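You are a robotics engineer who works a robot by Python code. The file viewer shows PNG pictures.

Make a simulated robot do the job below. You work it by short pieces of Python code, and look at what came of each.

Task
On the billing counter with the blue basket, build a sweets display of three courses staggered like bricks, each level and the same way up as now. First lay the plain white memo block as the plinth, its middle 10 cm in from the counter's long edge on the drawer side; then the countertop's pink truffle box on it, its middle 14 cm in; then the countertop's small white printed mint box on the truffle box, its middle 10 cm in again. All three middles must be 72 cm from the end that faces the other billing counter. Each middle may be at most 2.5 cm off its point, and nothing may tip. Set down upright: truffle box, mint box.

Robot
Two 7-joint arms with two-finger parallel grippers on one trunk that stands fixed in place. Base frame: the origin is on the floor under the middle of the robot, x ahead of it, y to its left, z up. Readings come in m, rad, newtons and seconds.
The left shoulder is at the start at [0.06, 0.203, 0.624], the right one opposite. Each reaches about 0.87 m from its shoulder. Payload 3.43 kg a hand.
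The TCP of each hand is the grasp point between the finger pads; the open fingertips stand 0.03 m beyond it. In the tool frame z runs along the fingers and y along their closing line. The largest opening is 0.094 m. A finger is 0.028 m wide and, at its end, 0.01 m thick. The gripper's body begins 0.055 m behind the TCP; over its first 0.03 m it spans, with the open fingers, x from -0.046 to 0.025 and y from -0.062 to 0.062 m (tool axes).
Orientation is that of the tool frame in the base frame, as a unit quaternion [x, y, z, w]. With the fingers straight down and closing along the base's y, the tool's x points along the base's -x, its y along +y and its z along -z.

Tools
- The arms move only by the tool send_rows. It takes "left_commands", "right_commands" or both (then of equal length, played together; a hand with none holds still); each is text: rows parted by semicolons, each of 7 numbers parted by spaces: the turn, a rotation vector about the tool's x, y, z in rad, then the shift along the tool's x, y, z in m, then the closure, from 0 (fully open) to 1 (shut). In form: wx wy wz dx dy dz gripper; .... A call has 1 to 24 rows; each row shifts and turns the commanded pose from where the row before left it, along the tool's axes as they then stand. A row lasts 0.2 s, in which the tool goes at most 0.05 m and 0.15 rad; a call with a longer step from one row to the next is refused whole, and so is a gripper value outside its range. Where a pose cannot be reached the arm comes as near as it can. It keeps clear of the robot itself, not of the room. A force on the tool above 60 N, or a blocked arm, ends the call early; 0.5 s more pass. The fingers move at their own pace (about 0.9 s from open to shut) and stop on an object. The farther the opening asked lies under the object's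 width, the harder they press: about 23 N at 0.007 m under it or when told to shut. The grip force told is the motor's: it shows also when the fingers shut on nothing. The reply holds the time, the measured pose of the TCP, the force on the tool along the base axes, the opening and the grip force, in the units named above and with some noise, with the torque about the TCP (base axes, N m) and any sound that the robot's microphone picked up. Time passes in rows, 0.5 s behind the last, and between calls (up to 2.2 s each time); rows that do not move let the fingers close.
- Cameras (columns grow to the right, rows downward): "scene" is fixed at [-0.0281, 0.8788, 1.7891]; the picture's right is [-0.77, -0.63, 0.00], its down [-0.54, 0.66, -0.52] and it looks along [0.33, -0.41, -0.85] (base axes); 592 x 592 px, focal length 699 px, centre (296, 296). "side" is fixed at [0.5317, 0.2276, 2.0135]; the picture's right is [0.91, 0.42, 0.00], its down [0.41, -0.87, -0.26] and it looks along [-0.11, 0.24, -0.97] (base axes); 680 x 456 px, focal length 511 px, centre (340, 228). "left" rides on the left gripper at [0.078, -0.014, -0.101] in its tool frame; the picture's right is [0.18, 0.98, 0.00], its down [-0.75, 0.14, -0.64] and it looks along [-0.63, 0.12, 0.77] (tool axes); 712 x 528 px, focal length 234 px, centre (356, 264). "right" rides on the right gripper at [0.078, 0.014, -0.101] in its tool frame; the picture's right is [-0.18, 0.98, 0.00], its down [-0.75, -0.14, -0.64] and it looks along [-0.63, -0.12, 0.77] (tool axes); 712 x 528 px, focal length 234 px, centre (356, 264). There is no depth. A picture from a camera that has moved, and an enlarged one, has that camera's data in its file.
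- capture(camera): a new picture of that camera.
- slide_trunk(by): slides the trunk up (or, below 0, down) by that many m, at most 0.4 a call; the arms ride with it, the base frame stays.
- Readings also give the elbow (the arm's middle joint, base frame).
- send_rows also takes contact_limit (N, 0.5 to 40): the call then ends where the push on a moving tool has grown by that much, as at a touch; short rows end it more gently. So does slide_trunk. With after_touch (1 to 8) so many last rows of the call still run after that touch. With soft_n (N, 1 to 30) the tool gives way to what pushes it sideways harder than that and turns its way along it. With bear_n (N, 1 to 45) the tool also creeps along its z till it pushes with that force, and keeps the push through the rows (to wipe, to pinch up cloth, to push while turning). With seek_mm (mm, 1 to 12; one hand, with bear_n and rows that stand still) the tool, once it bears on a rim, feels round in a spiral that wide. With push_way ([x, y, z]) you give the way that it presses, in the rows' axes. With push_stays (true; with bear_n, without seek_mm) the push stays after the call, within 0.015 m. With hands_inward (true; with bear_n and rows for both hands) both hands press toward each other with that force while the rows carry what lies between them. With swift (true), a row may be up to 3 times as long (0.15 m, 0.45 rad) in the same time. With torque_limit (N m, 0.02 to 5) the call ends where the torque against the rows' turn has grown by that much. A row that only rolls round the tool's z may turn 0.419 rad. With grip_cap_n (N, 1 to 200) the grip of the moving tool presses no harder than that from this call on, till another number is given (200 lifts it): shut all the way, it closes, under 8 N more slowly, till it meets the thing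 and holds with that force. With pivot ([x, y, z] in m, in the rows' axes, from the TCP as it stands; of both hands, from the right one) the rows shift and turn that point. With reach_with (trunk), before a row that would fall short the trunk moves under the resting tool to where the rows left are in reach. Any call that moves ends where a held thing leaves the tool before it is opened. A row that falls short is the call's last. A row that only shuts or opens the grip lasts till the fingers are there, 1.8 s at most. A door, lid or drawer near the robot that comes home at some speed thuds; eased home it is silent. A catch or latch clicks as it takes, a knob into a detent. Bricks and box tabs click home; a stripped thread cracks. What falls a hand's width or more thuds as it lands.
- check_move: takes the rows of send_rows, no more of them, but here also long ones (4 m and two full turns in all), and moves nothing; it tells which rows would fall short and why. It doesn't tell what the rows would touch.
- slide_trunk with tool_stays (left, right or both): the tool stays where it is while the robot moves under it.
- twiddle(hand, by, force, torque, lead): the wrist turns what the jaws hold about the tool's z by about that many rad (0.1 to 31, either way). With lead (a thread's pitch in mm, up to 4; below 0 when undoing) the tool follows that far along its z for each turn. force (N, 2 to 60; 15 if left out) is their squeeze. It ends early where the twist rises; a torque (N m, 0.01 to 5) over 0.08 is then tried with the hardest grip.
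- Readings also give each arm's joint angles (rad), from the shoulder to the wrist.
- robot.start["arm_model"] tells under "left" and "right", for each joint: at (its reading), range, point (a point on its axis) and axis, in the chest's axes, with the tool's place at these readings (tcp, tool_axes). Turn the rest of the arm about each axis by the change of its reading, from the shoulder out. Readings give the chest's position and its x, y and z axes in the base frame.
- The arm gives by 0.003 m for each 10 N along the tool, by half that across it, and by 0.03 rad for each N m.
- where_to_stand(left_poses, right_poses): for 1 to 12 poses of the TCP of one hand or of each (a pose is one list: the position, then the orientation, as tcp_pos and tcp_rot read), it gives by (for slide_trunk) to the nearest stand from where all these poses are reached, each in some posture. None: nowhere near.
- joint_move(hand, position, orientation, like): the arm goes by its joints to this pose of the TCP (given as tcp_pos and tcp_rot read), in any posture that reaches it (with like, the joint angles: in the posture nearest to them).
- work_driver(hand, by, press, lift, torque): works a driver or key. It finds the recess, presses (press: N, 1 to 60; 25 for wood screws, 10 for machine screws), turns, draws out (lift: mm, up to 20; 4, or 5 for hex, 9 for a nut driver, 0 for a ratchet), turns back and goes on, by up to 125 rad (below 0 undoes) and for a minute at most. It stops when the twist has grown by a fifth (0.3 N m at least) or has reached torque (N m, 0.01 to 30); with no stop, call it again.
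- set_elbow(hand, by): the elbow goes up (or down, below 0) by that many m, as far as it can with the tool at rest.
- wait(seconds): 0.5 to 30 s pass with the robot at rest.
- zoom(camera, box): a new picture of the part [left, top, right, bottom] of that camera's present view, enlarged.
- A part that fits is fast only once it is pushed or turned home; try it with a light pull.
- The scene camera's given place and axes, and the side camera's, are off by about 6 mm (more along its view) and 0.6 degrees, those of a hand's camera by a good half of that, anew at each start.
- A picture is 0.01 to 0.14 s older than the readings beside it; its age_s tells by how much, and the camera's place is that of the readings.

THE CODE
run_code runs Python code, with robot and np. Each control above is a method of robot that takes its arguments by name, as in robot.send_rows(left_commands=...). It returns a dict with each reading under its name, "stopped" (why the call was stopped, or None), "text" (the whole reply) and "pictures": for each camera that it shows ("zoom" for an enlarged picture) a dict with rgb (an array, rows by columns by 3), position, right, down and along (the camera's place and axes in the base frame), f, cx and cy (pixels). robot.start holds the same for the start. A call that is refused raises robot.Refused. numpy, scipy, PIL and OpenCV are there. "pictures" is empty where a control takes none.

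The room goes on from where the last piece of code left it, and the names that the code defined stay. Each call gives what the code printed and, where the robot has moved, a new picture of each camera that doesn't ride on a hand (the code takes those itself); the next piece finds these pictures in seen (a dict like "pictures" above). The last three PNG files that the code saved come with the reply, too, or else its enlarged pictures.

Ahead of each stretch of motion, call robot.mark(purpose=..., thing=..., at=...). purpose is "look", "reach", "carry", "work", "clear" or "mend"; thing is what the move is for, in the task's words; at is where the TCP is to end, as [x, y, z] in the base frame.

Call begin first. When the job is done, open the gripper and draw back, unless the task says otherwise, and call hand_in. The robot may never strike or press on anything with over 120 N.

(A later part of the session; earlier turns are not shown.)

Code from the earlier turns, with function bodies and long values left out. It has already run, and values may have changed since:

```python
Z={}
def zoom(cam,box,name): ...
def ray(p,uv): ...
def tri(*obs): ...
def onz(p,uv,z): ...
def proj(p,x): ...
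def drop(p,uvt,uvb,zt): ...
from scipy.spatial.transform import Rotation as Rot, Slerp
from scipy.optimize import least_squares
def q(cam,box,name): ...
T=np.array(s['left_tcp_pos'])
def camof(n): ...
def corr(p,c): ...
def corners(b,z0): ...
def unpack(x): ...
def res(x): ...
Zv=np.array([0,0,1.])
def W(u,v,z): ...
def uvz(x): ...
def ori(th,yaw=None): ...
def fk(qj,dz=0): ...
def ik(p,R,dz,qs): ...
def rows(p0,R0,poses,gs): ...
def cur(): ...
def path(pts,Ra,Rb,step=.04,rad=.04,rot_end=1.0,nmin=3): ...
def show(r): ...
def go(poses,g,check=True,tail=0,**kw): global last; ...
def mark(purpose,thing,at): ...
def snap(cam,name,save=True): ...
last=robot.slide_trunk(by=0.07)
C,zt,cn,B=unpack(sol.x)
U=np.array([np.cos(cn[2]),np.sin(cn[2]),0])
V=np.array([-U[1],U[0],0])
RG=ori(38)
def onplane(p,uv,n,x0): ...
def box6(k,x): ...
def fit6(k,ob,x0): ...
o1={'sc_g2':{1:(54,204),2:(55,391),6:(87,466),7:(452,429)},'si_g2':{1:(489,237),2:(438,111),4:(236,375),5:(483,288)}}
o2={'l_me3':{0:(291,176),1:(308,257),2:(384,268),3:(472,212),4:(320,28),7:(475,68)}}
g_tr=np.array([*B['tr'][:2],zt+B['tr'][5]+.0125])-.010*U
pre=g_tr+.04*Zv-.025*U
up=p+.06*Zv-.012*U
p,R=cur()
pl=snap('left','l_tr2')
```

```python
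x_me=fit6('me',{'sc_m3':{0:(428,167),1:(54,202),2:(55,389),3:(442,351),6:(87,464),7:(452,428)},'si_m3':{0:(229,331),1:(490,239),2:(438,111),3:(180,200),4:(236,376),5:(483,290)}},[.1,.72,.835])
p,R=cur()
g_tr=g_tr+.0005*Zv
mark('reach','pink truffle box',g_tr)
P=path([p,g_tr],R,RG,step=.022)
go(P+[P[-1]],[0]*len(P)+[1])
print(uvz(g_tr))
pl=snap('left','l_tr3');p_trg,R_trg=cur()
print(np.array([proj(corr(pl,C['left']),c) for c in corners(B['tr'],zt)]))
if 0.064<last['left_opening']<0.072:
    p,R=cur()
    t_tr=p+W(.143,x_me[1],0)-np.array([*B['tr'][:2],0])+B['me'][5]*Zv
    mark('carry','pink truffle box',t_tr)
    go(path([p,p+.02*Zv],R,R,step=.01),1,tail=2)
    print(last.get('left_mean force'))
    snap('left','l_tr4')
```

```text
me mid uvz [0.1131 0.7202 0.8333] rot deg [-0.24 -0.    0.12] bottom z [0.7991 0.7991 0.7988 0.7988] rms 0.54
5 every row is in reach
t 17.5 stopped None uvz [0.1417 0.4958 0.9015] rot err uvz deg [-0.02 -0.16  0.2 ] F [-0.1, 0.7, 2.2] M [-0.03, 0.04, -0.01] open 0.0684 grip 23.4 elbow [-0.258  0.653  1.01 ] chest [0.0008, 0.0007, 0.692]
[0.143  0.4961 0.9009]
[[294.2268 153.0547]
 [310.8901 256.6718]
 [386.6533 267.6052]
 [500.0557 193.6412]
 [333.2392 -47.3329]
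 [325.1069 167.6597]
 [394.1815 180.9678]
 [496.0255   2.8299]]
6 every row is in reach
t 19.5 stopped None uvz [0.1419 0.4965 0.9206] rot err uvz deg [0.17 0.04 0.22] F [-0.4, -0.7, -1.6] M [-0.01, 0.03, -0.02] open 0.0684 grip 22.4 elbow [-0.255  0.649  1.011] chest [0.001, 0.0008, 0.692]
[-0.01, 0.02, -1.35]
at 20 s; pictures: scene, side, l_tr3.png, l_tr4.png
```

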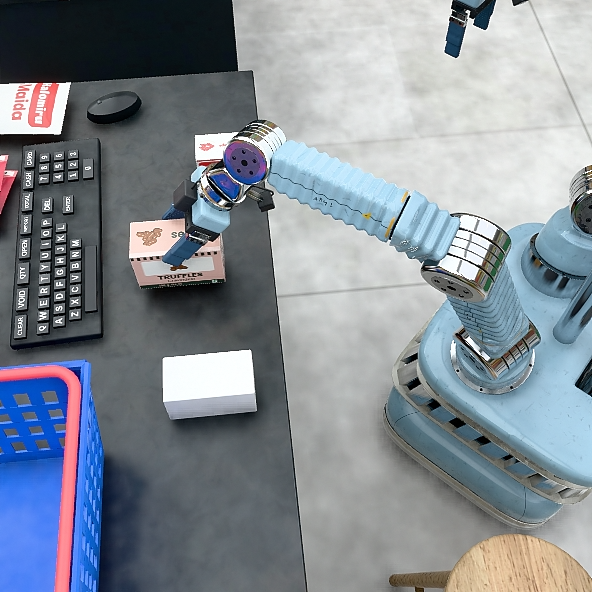

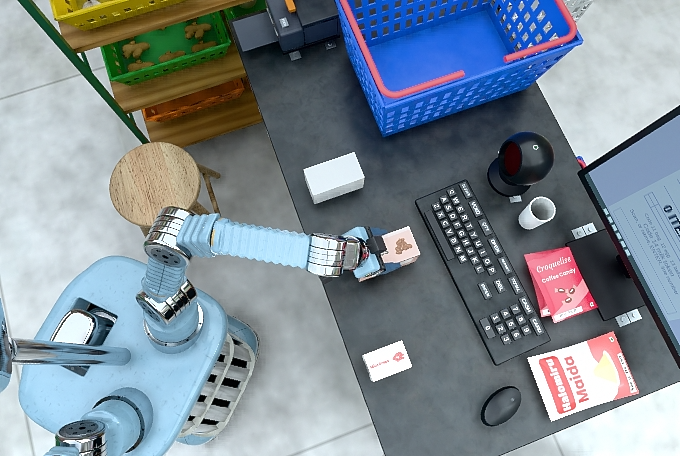

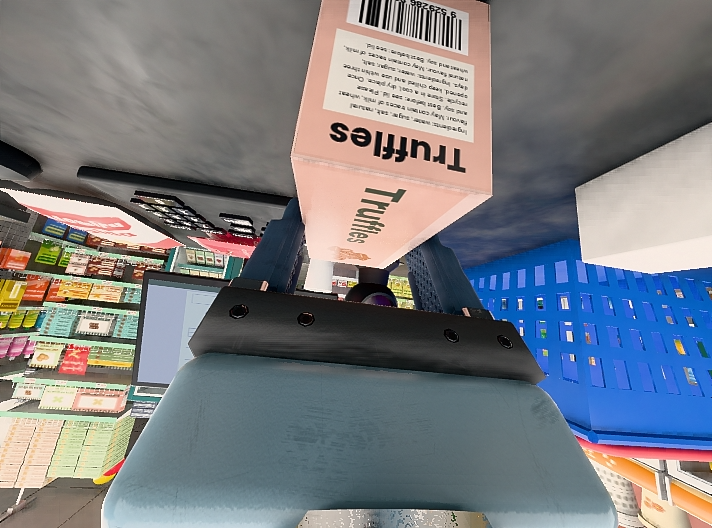

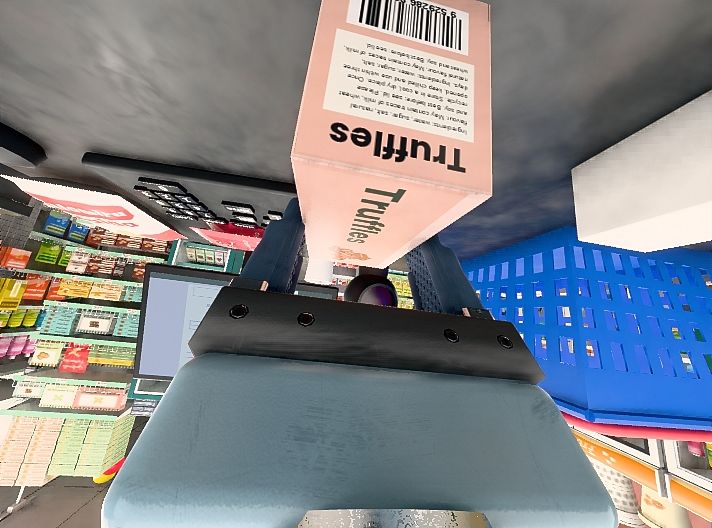

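```python
p,R=cur()
hi=t_tr[2]+.027
go(path([p,np.r_[p[:2]+.02*V[:2],hi],np.r_[t_tr[:2],hi],t_tr+.009*Zv],R,R_trg,step=.035,rad=.04),1,tail=2)
print(last.get('left_mean force'),uvz(t_tr))
snap('left','l_tr5')
zoom('scene',[110,290,280,440],'sc_t5')
zoom('side',[285,120,405,220],'si_t5')
```

```text
14 every row is in reach
t 22.7 stopped None uvz [0.1316 0.7211 0.9784] rot err uvz deg [-0.03 -0.27  0.08] F [0.2, -0.5, -2.2] M [-0.02, 0.01, 0.0] open 0.0684 grip 23.0 elbow [-0.29   0.711  1.012] chest [0.0007, 0.0011, 0.692]
[0.1, 0.27, -1.85] [0.1317 0.7198 0.9701]
sc_t5 {'position': array([-0.0281,  0.8788,  1.7891]), 'right': array([-0.7742, -0.633 ,  0.    ]), 'down': array([-0.5389,  0.6591, -0.5246]), 'along': array([ 0.3321, -0.4061, -0.8513]), 'f': 2435.5, 'cx': 647.7, 'cy': 55.7, 'age_s': 0.082, 'rgb': (592, 592, 3)}
si_t5 {'position': array([0.5317, 0.2276, 2.0135]), 'right': array([0.9063, 0.4225, 0.    ]), 'down': array([ 0.4078, -0.8747, -0.2619]), 'along': array([-0.1107,  0.2374, -0.9651]), 'f': 2330.3, 'cx': 317.2, 'cy': 492.5, 'age_s': 0.069, 'rgb': (456, 680, 3)}
at 23 s; pictures: scene, side, l_tr5.png, sc_t5.png, si_t5.png
```

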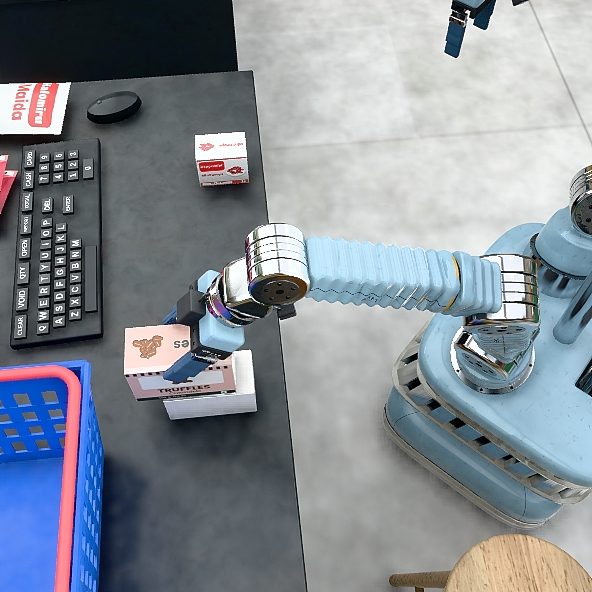

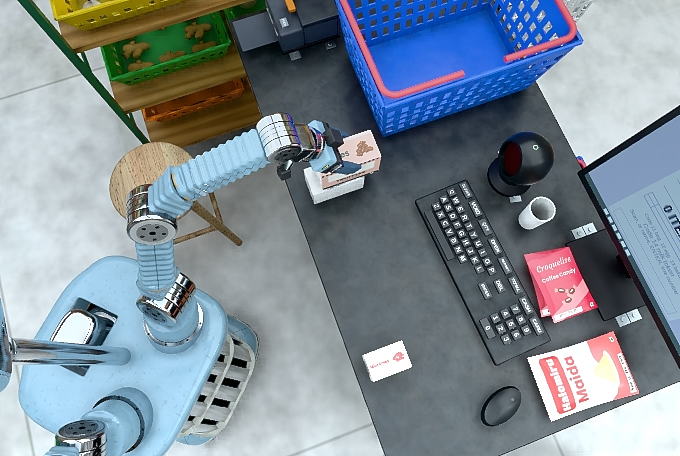

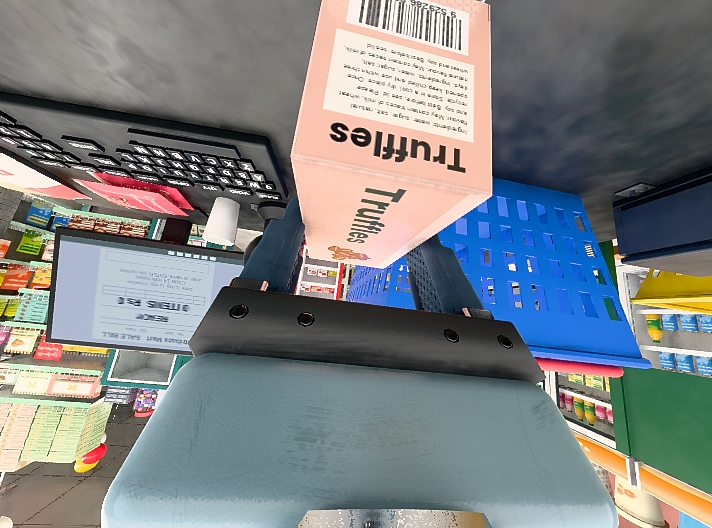

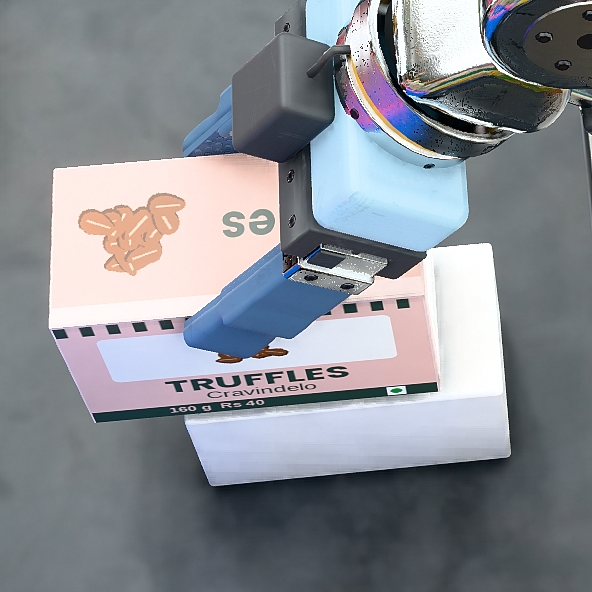

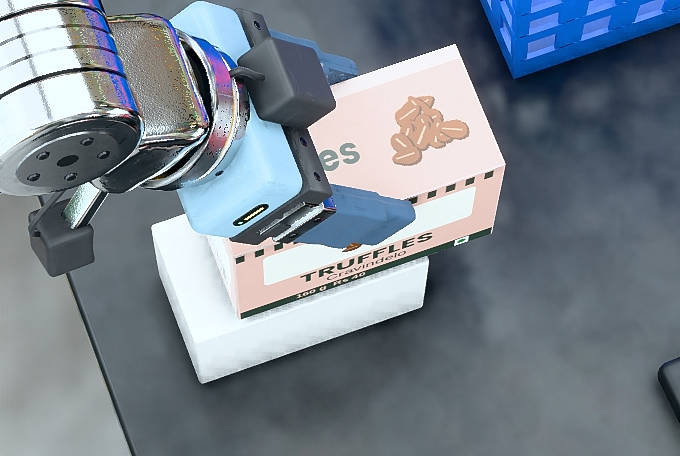

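```python
x=fit6('tr',{'sc_t5':{1:(53,168),2:(49,328),6:(95,423),7:(440,391)},'si_t5':{1:(506,163),2:(455,44),4:(239,319),5:(493,232)}},[.14,.72,.92])
p,R=cur()
gap=box6('tr',x)[4:,2].min()-(zt+B['me'][5]);print(gap)
tgt=p-(gap+.004)*Zv
go([(p+(tgt-p)*f,R) for f in np.linspace(0,1,8)[1:]],1,contact_limit=3)
print(last['text'])
```

```text
tr mid uvz [0.1429 0.7207 0.9211] rot deg [ 0.03 -0.09 -0.08] bottom z [0.8764 0.8766 0.8766 0.8764] rms 1.07
0.009009439069159297
7 every row is in reach
t 24.4 stopped stopped in row 6 (left hand): the force on the tool changed by as much as was asked; the commanded pose now lies on the row's line, as far along as the tool got uvz [0.1327 0.7207 0.9717] rot err uvz deg [ 0.11 -0.21  0.13] F [0.4, 0.5, 0.2] M [-0.03, 0.04, 0.02] open 0.0684 grip 22.9 elbow [-0.29  0.71  1.01] chest [0.0007, 0.001, 0.692]
t: 24.4
left_tcp_pos: [0.3535, 0.6433, 0.9717]
left_tcp_rot: [-0.361, 0.873, 0.126, 0.302]
left_contact_force: [0.4, 0.5, 0.2]
left_ft_torque: [-0.03, 0.04, 0.02]
left_opening: 0.0684
left_grasp_force: 22.9
left_joint angles: [0.035, -0.087, -0.593, 1.121, -0.353, 1.196, 0.014]
left_elbow: [0.0615, 0.3379, 1.0096]
right_tcp_pos: [0.4243, -0.2011, 0.9258]
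right_tcp_rot: [0.0, 1.0, 0.0, 0.0]
right_contact_force: [-0.1, 0.2, -0.8]
right_ft_torque: [0.0, -0.01, 0.0]
right_opening: 0.094
right_grasp_force: 0.0
right_joint angles: [-0.365, 0.14, 0.033, 1.3, -0.337, 1.829, 0.332]
right_elbow: [0.1375, -0.293, 1.0199]
left joints allow a turn about the tool's z of: [3.142, -2.967]
trunk travel left (down, up): [-0.249, 0.001]
chest position: [0.0007, 0.001, 0.692]
chest axes: [[1.0, 0.0, -0.0016], [0.0, 1.0, -0.0008], [0.0016, 0.0008, 1.0]]
stops so far: 1, the hardest at 61 N
stopped in row 6 (left hand): the force on the tool changed by as much as was asked; the commanded pose now lies on the row's line, as far along as the tool got
at 24 s; pictures: scene, side
```

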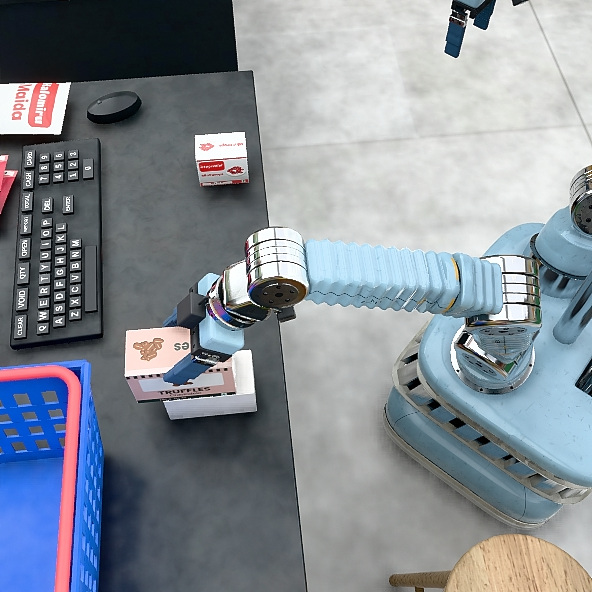

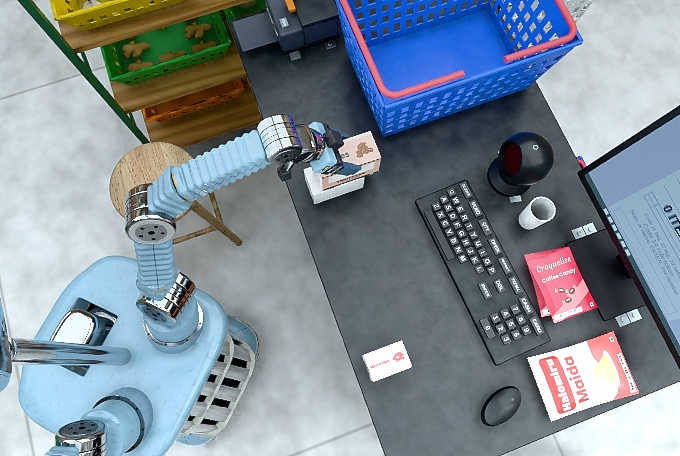

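```python
p,R=cur()
g_mi=np.array([*B['mi'][:2],zt+B['mi'][5]+.0135])-.009*U
pre=g_mi+.04*Zv-.02*U
mark('clear','pink truffle box',p)
go([(p,R)],0,check=False)
p,R=cur()
up=p+.058*Zv-.03*U
mark('reach','small white printed mint box',pre)
P=path([p,up,up-.10*V-.015*U,pre],R,RG,step=.045,rad=.028)
print(np.array([uvz(a) for a,_ in P]))
go(P,0)
print(uvz(pre))
pl=snap('left','l_mi2')
print(np.array([proj(corr(pl,C['left']),c) for c in corners(B['mi'],zt)]))
zoom('scene',[110,290,280,440],'sc_t6')
zoom('side',[285,120,405,220],'si_t6')
```

```text
t 24.9 stopped None uvz [0.132  0.7207 0.9717] rot err uvz deg [ 0.05 -0.07  0.11] F [-1.1, 0.8, 0.3] M [0.01, -0.01, 0.01] open 0.0941 grip 0.1 elbow [-0.29  0.71  1.01] chest [0.0006, 0.001, 0.692]
[[0.1273 0.7207 0.9807]
 [0.1161 0.7207 1.0024]
 [0.0998 0.7028 1.0287]
 [0.0929 0.6602 1.0297]
 [0.0867 0.6175 1.0271]
 [0.0816 0.5761 1.0158]
 [0.0766 0.5351 1.003 ]
 [0.0716 0.4941 0.9902]
 [0.0667 0.453  0.9774]
 [0.0617 0.412  0.9646]
 [0.0567 0.371  0.9518]
 [0.0517 0.33   0.939 ]
 [0.048  0.2995 0.9295]
 [0.0458 0.2808 0.9237]
 [0.0449 0.2737 0.9215]]
15 every row is in reach
t 29.1 stopped None uvz [0.0451 0.2736 0.9233] rot err uvz deg [-0.4  -0.12  0.18] F [0.2, 0.1, 0.3] M [0.03, -0.03, -0.01] open 0.0941 grip 0.1 elbow [-0.239  0.54   0.997] chest [0.0012, 0.0003, 0.692]
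[0.0449 0.2737 0.9215]
[[324.0669 138.5739]
 [322.654  209.7434]
 [386.3129 221.0162]
 [429.879  161.1405]
 [341.734   38.6719]
 [333.6145 143.5949]
 [392.8675 156.1417]
 [435.8874  63.7426]]
sc_t6 {'position': array([-0.0281,  0.8788,  1.7891]), 'right': array([-0.7742, -0.633 ,  0.    ]), 'down': array([-0.5389,  0.6591, -0.5246]), 'along': array([ 0.3321, -0.4061, -0.8513]), 'f': 2435.5, 'cx': 647.7, 'cy': 55.7, 'age_s': 0.123, 'rgb': (592, 592, 3)}
si_t6 {'position': array([0.5317, 0.2276, 2.0135]), 'right': array([0.9063, 0.4225, 0.    ]), 'down': array([ 0.4078, -0.8747, -0.2619]), 'along': array([-0.1107,  0.2374, -0.9651]), 'f': 2330.3, 'cx': 317.2, 'cy': 492.5, 'age_s': 0.111, 'rgb': (456, 680, 3)}
at 29 s; pictures: scene, side, l_mi2.png, sc_t6.png, si_t6.png
```

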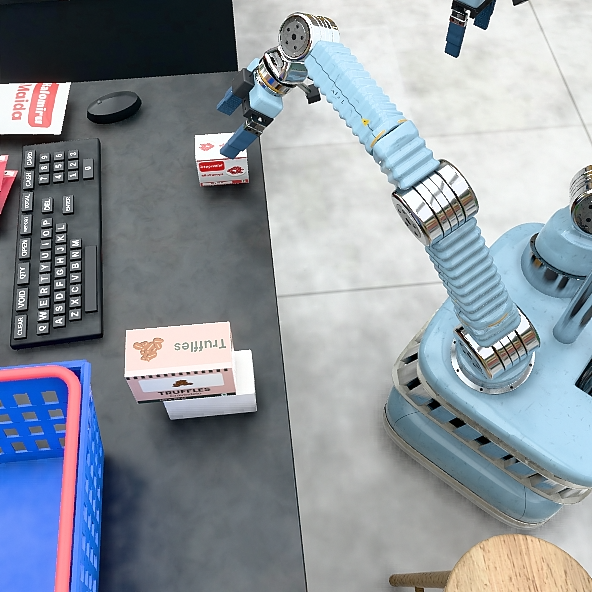

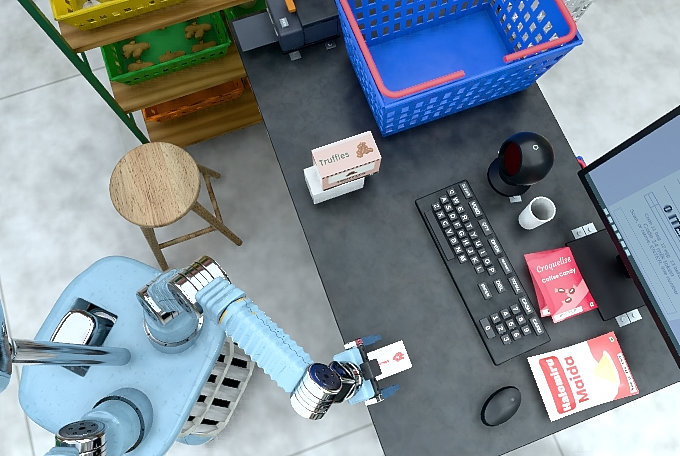

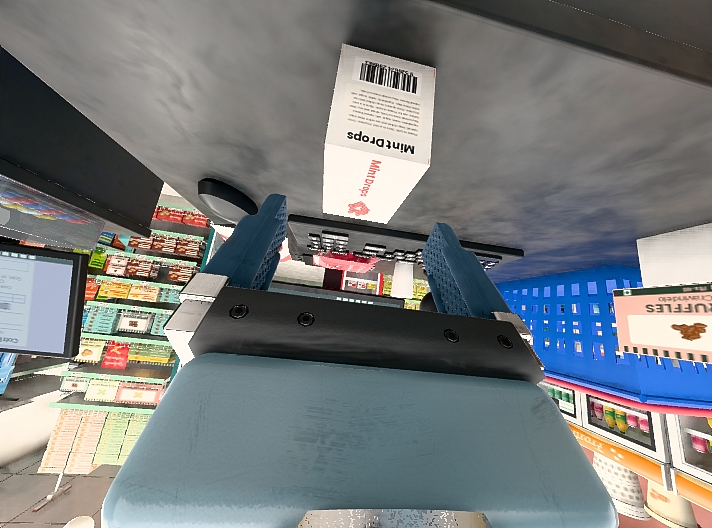

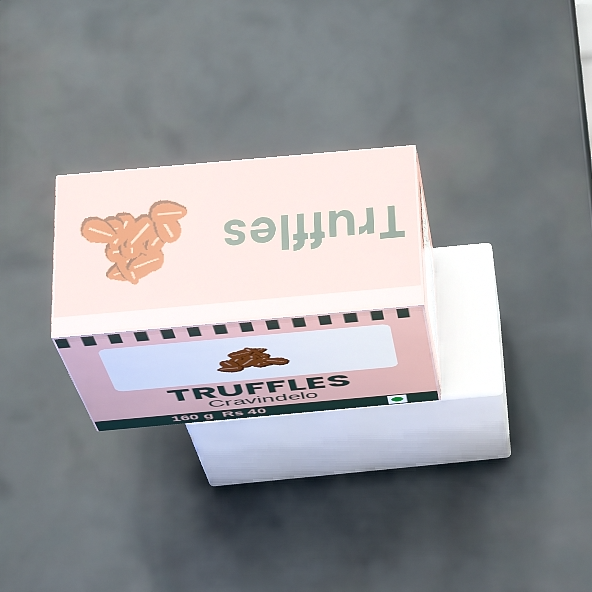

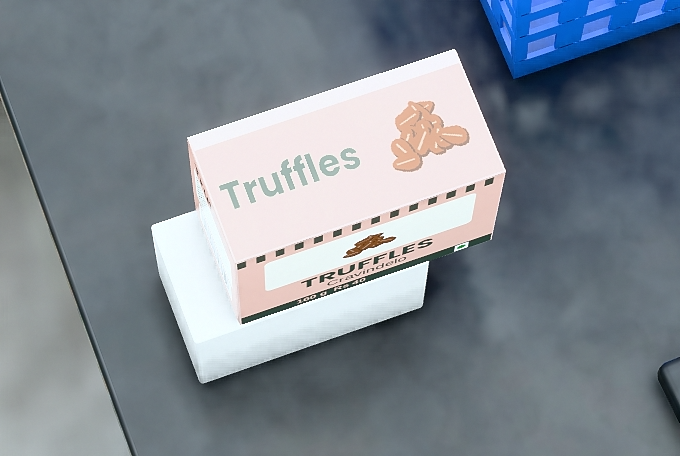

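```python
x_tr=fit6('tr',{'sc_t6':{0:(415,145),1:(56,176),2:(51,338),3:(426,304),6:(98,432),7:(440,400)},'si_t6':{0:(234,263),1:(505,170),2:(454,49),3:(187,138),4:(241,324),5:(492,238)}},[.14,.72,.92])
p,R=cur()
g_mi=g_mi+.0005*Zv
mark('reach','small white printed mint box',g_mi)
P=path([p,g_mi],R,RG,step=.022)
go(P+[P[-1]],[0]*len(P)+[1])
print(uvz(g_mi))
pl=snap('left','l_mi3');p,R=cur();R_mig=R
print(np.array([proj(corr(pl,C['left']),c) for c in corners(B['mi'],zt)]))
t_mi=p+W(.103,x_tr[1],0)-np.array([*B['mi'][:2],0])+.160*Zv
hi=t_mi[2]+.024
PM=path([p,p+.05*Zv,np.r_[(t_mi-.13*V-.015*U)[:2],hi],np.r_[t_mi[:2],hi],t_mi+.008*Zv],R,R,step=.04,rad=.035)
print(np.array([uvz(a) for a,_ in PM]))
print(robot.check_move(left_commands=rows(p,R,PM,[1]*len(PM)))['text'])
```

```text
tr mid uvz [0.1432 0.7209 0.9133] rot deg [ 0.07 -0.19 -0.1 ] bottom z [0.8685 0.8689 0.869  0.8686] rms 0.63
5 every row is in reach
t 31.5 stopped None uvz [0.065  0.2749 0.8822] rot err uvz deg [ 0.08 -0.2   0.23] F [1.2, 0.9, 1.6] M [0.09, 0.04, -0.03] open 0.0586 grip 23.3 elbow [-0.23   0.541  0.993] chest [0.0011, 0.0003, 0.692]
[0.0649 0.2737 0.882 ]
[[303.8534 191.3003]
 [311.6558 248.7942]
 [385.4844 259.7889]
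 [440.8754 215.6784]
 [327.6829  58.0706]
 [324.3846 169.9403]
 [392.349  182.9164]
 [445.752   87.5337]]
[[0.065  0.2749 0.891 ]
 [0.065  0.2753 0.9122]
 [0.0659 0.2941 0.939 ]
 [0.0674 0.3281 0.9547]
 [0.0689 0.3627 0.9693]
 [0.0704 0.3973 0.9839]
 [0.072  0.4319 0.9985]
 [0.0735 0.4665 1.0132]
 [0.075  0.5011 1.0278]
 [0.0766 0.5357 1.0424]
 [0.0782 0.5704 1.0567]
 [0.081  0.6069 1.065 ]
 [0.0851 0.6442 1.0662]
 [0.0894 0.6815 1.0662]
 [0.0926 0.7092 1.065 ]
 [0.0941 0.7221 1.0566]
 [0.0941 0.7221 1.0502]]
every row is in reach
at 32 s; pictures: scene, side, l_mi3.png
```

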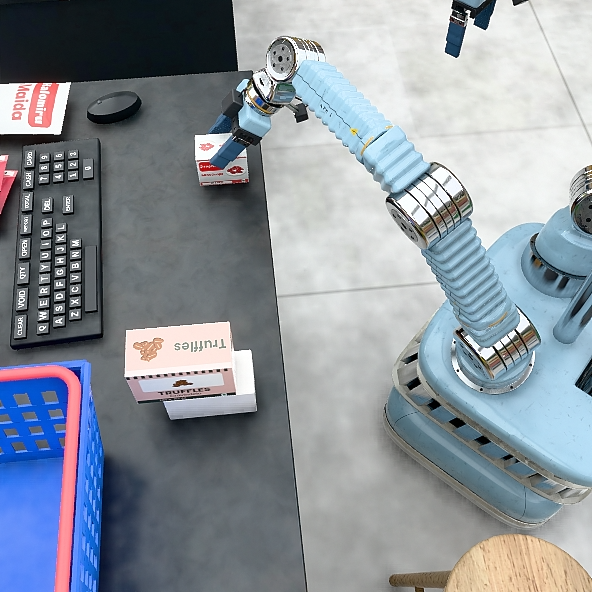

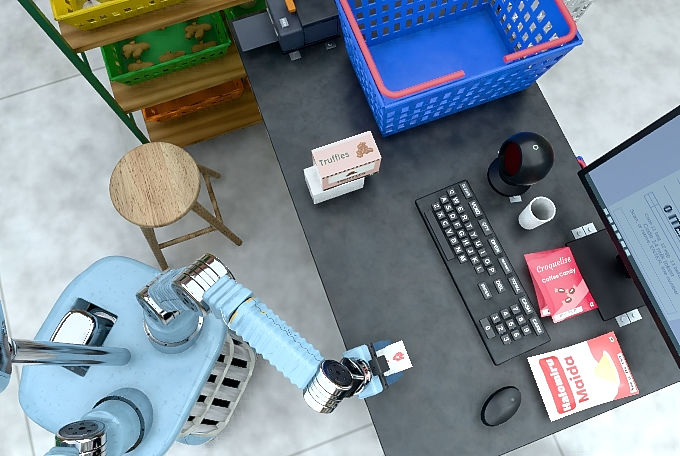

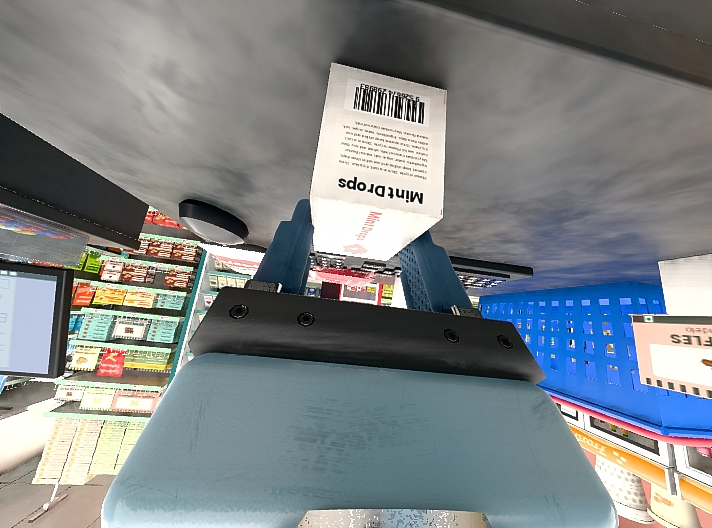

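```python
p,R=cur()
t_mi=t_mi-.0015*V
PM=path([p,p+.05*Zv,np.r_[(t_mi-.13*V-.015*U)[:2],hi],np.r_[t_mi[:2],hi],t_mi+.009*Zv],R,R,step=.04,rad=.035)
mark('carry','small white printed mint box',t_mi)
go(PM,1)
snap('left','l_mi4')
zoom('scene',[110,270,280,440],'sc_t7')
zoom('side',[275,100,405,220],'si_t7')
```

```text
17 every row is in reach
t 36.1 stopped None uvz [0.0966 0.718  1.051 ] rot err uvz deg [-0.17  0.06  0.1 ] F [-0.3, -0.3, -1.3] M [-0.01, 0.02, -0.02] open 0.0586 grip 22.9 elbow [-0.277  0.696  1.009] chest [0.0007, 0.001, 0.692]
sc_t7 {'position': array([-0.0281,  0.8788,  1.7891]), 'right': array([-0.7742, -0.633 ,  0.    ]), 'down': array([-0.5389,  0.6591, -0.5246]), 'along': array([ 0.3321, -0.4061, -0.8513]), 'f': 2435.5, 'cx': 647.7, 'cy': 90.5, 'age_s': 0.095, 'rgb': (592, 592, 3)}
si_t7 {'position': array([0.5317, 0.2276, 2.0135]), 'right': array([0.9063, 0.4225, 0.    ]), 'down': array([ 0.4078, -0.8747, -0.2619]), 'along': array([-0.1107,  0.2374, -0.9651]), 'f': 1941.9, 'cx': 340.0, 'cy': 486.4, 'age_s': 0.083, 'rgb': (456, 680, 3)}
at 36 s; pictures: scene, side, l_mi4.png, sc_t7.png, si_t7.png
```

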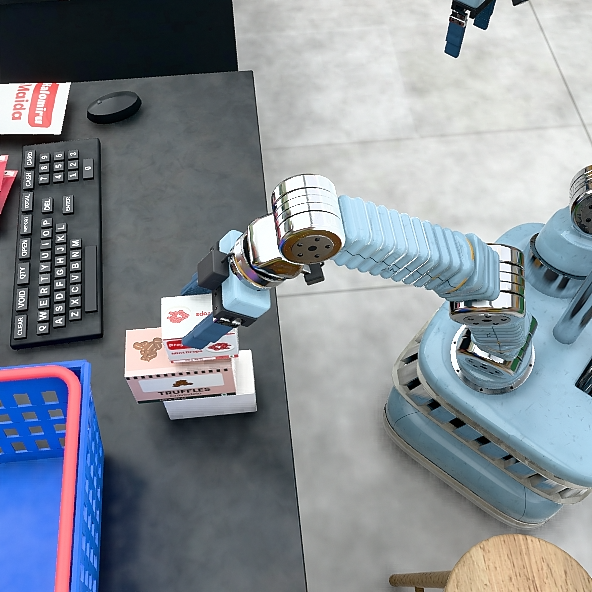

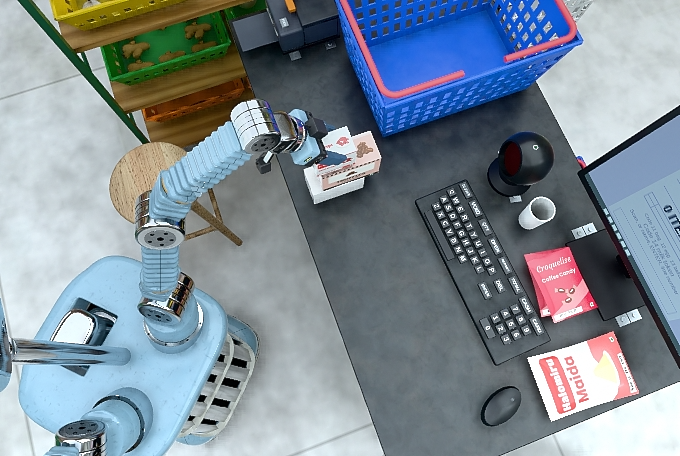

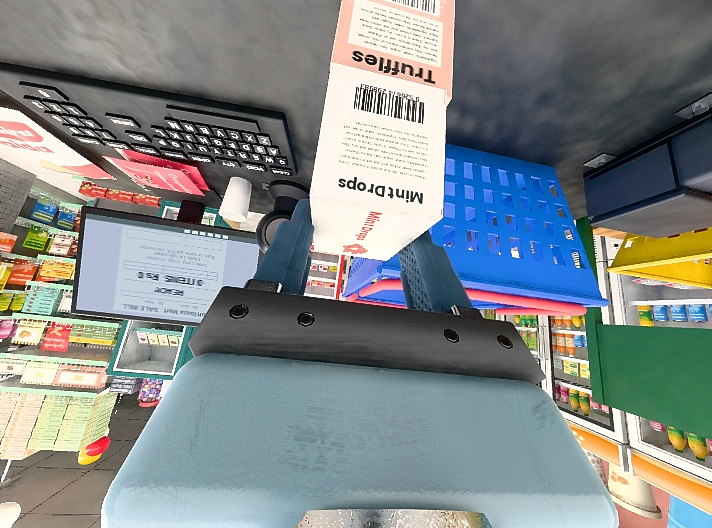

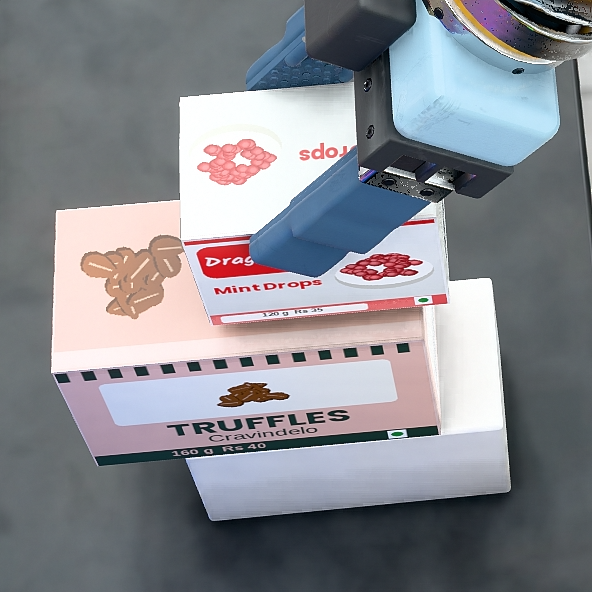

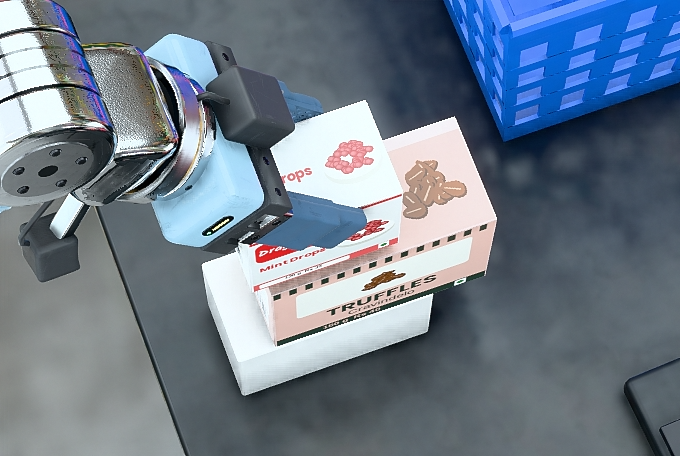

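```python
x=fit6('mi',{'sc_t7':{1:(179,97),2:(182,241),6:(211,325),7:(450,303)},'si_t7':{1:(403,192),2:(366,100),4:(254,291),5:(398,243)}},[.1,.72,1.0])
p,R=cur()
gap=box6('mi',x)[4:,2].min()-box6('tr',x_tr)[:4,2].mean();print(gap)
lat=np.clip(.103-x[0],-.004,.004)*U+np.clip(x_tr[1]-x[1],-.004,.004)*V
P=[(p+lat*min(1,2.4*f)-(gap+.004)*f*Zv,R) for f in np.linspace(0,1,8)[1:]]
go(P,1,contact_limit=3)
snap('left','l_mi5')
zoom('scene',[110,270,280,440],'sc_t8')
```

```text
mi mid uvz [0.1075 0.7175 1.0025] rot deg [-0.78  0.26 -0.01] bottom z [0.9685 0.9681 0.9673 0.9677] rms 0.86
0.009405862261432585
7 every row is in reach
t 37.9 stopped stopped in row 6 (left hand): the force on the tool changed by as much as was asked; the commanded pose now lies on the row's line, as far along as the tool got uvz [0.0932 0.7219 1.0428] rot err uvz deg [-0.17  0.06  0.1 ] F [0.8, -0.9, -0.8] M [0.06, 0.03, -0.03] open 0.0586 grip 22.9 elbow [-0.286  0.705  1.012] chest [0.0006, 0.0009, 0.692]
sc_t8 {'position': array([-0.0281,  0.8788,  1.7891]), 'right': array([-0.7742, -0.633 ,  0.    ]), 'down': array([-0.5389,  0.6591, -0.5246]), 'along': array([ 0.3321, -0.4061, -0.8513]), 'f': 2435.5, 'cx': 647.7, 'cy': 90.5, 'age_s': 0.088, 'rgb': (592, 592, 3)}
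at 38 s; pictures: scene, side, l_mi5.png, sc_t8.png
```

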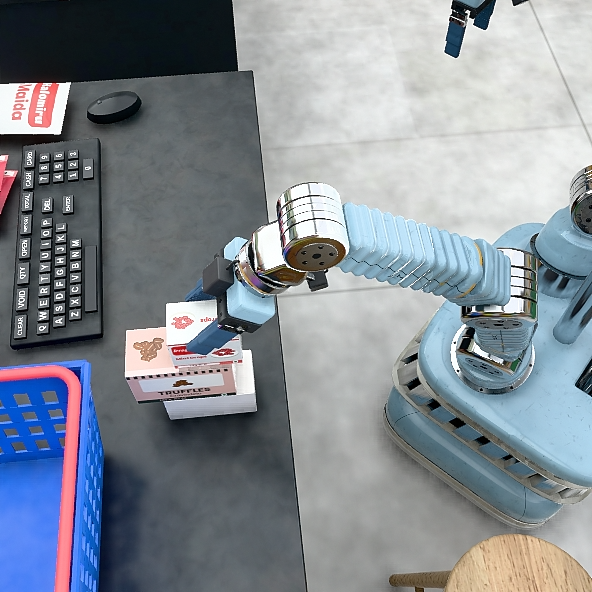

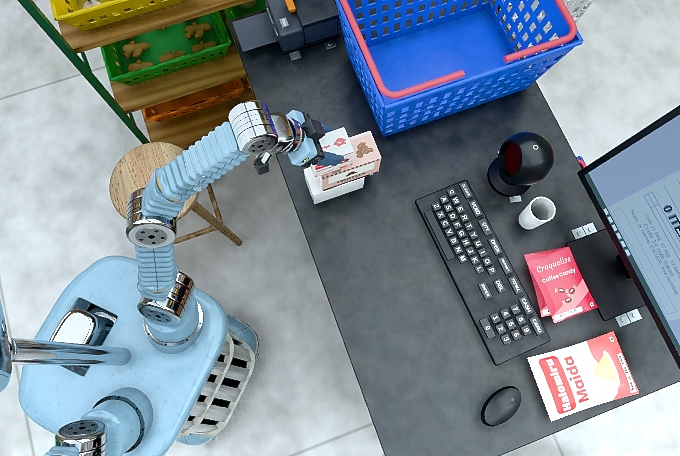

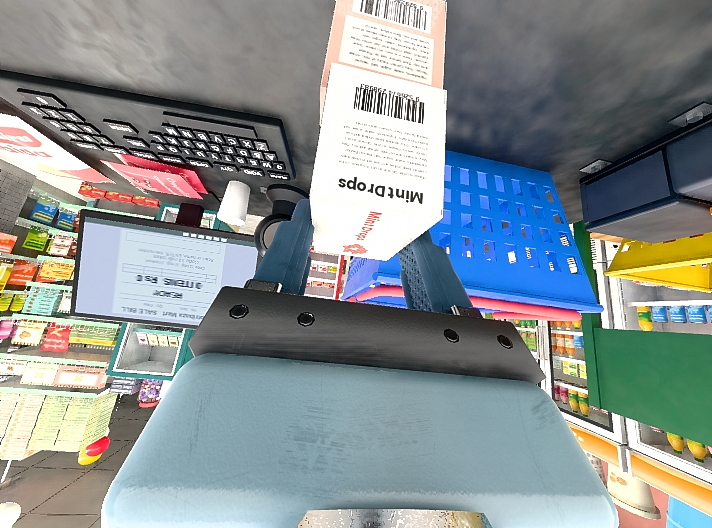

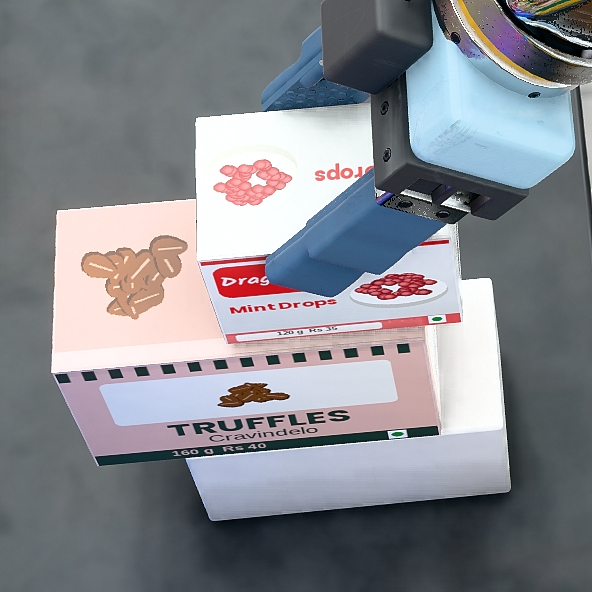

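```python
p,R=cur()
end=p-.17*U+.05*Zv
mark('clear','small white printed mint box',end)
P=path([p,p+.04*Zv-.05*U,end],R,R,step=.04,rad=.03)
go([(p,R)]+P,0)
zoom('scene',[110,270,280,440],'sc_t9')
zoom('side',[275,100,405,220],'si_t9')
snap('left','l_end')
```

```text
9 every row is in reach
t 40.7 stopped None uvz [-0.0773  0.7236  1.0925] rot err uvz deg [-0.08 -0.01  0.18] F [0.0, -0.6, -0.3] M [-0.05, -0.01, 0.01] open 0.0936 grip 0.3 elbow [-0.401  0.761  1.007] chest [0.0011, 0.0007, 0.6915]
sc_t9 {'position': array([-0.0281,  0.8788,  1.7891]), 'right': array([-0.7742, -0.633 ,  0.    ]), 'down': array([-0.5389,  0.6591, -0.5246]), 'along': array([ 0.3321, -0.4061, -0.8513]), 'f': 2435.5, 'cx': 647.7, 'cy': 90.5, 'age_s': 0.094, 'rgb': (592, 592, 3)}
si_t9 {'position': array([0.5317, 0.2276, 2.0135]), 'right': array([0.9063, 0.4225, 0.    ]), 'down': array([ 0.4078, -0.8747, -0.2619]), 'along': array([-0.1107,  0.2374, -0.9651]), 'f': 1941.9, 'cx': 340.0, 'cy': 486.4, 'age_s': 0.081, 'rgb': (456, 680, 3)}
at 41 s; pictures: scene, side, sc_t9.png, si_t9.png, l_end.png
```

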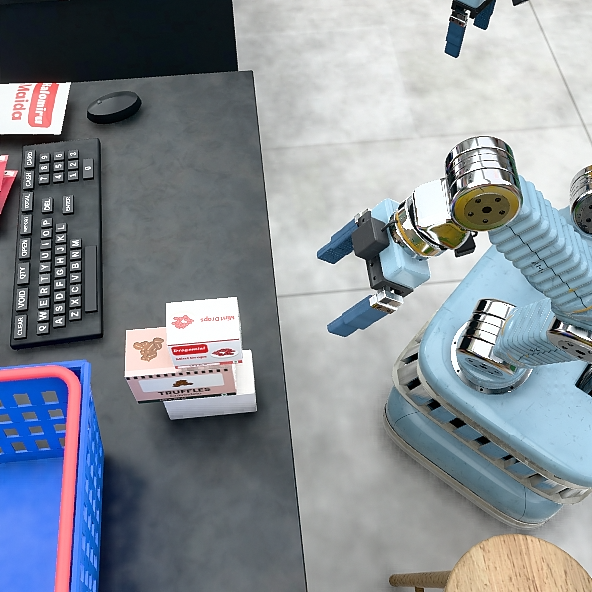

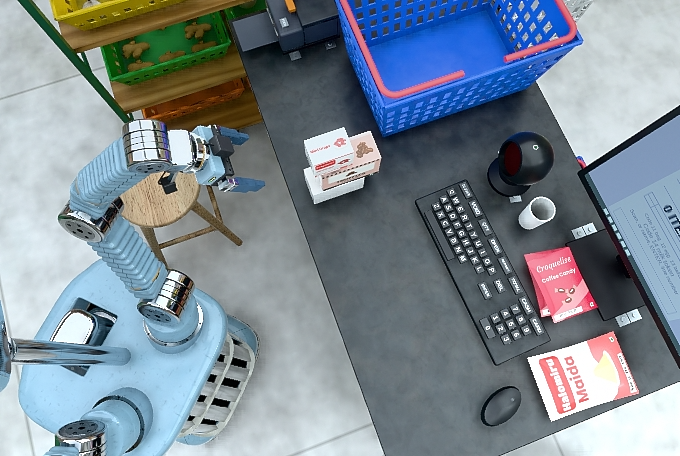

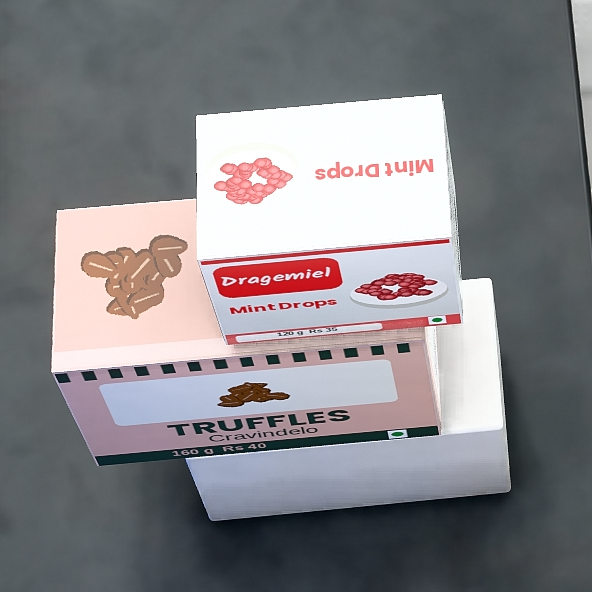

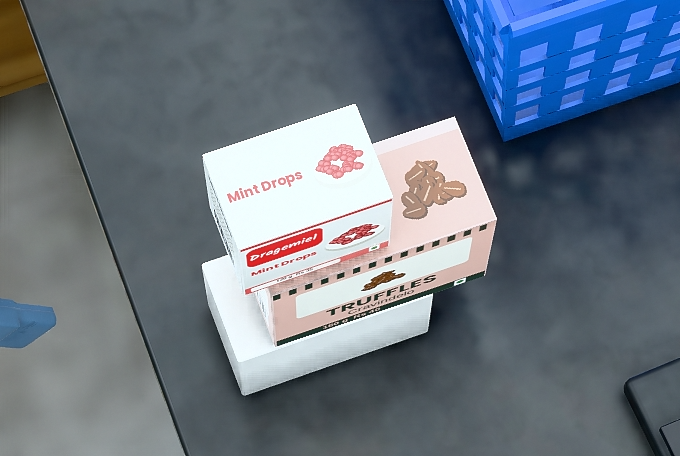

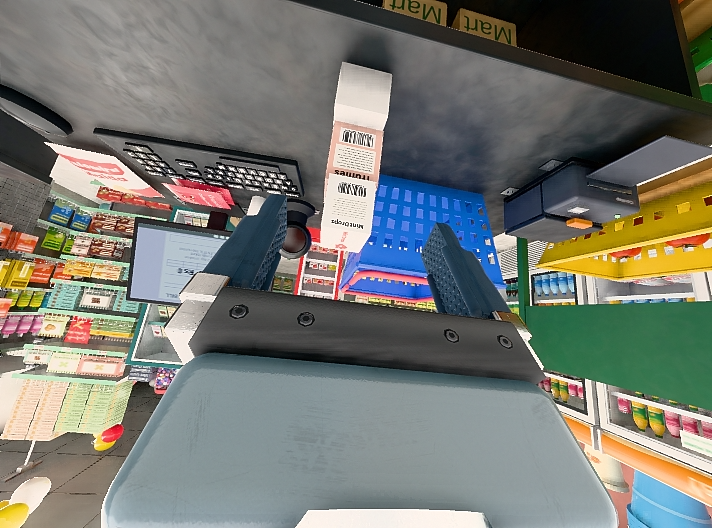

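```python
fit6('mi',{'sc_t9':{0:(442,94),1:(196,115),2:(198,260),3:(451,237),6:(226,344),7:(462,322)},'si_t9':{0:(239,250),1:(392,198),2:(355,104),3:(202,155),4:(245,294),5:(388,246)}},[.1,.72,1.0])
fit6('tr',{'sc_t9':{1:(56,211),2:(51,373),6:(98,467),7:(440,435)},'si_t9':{1:(497,218),2:(455,117),4:(277,346),5:(486,275)}},[.14,.72,.92])
fit6('me',{'sc_t9':{0:(492,277),3:(503,429),6:(211,521),7:(511,492)},'si_t9':{3:(201,264),4:(243,396),5:(428,331)}},[.1,.72,.83])
print('far counter corner',uvz(onz(corr(Z['si_e2'],C['side']),(126,92),zt)))
```

```text
mi mid uvz [0.1031 0.721  0.9932] rot deg [-0.15 -0.15 -0.1 ] bottom z [0.9585 0.9588 0.9586 0.9584] rms 0.72
tr mid uvz [0.1435 0.7208 0.9128] rot deg [ 0.07 -0.03 -0.18] bottom z [0.8682 0.8682 0.8683 0.8682] rms 0.56
me mid uvz [0.113  0.7202 0.8333] rot deg [-0.19 -0.15  0.03] bottom z [0.7989 0.7993 0.799  0.7987] rms 0.34
far counter corner [0.0017 1.2694 0.7988]
at 41 s; pictures: none, as the robot has not moved
```

Request:
hand_in()

```text
Handed in.
```

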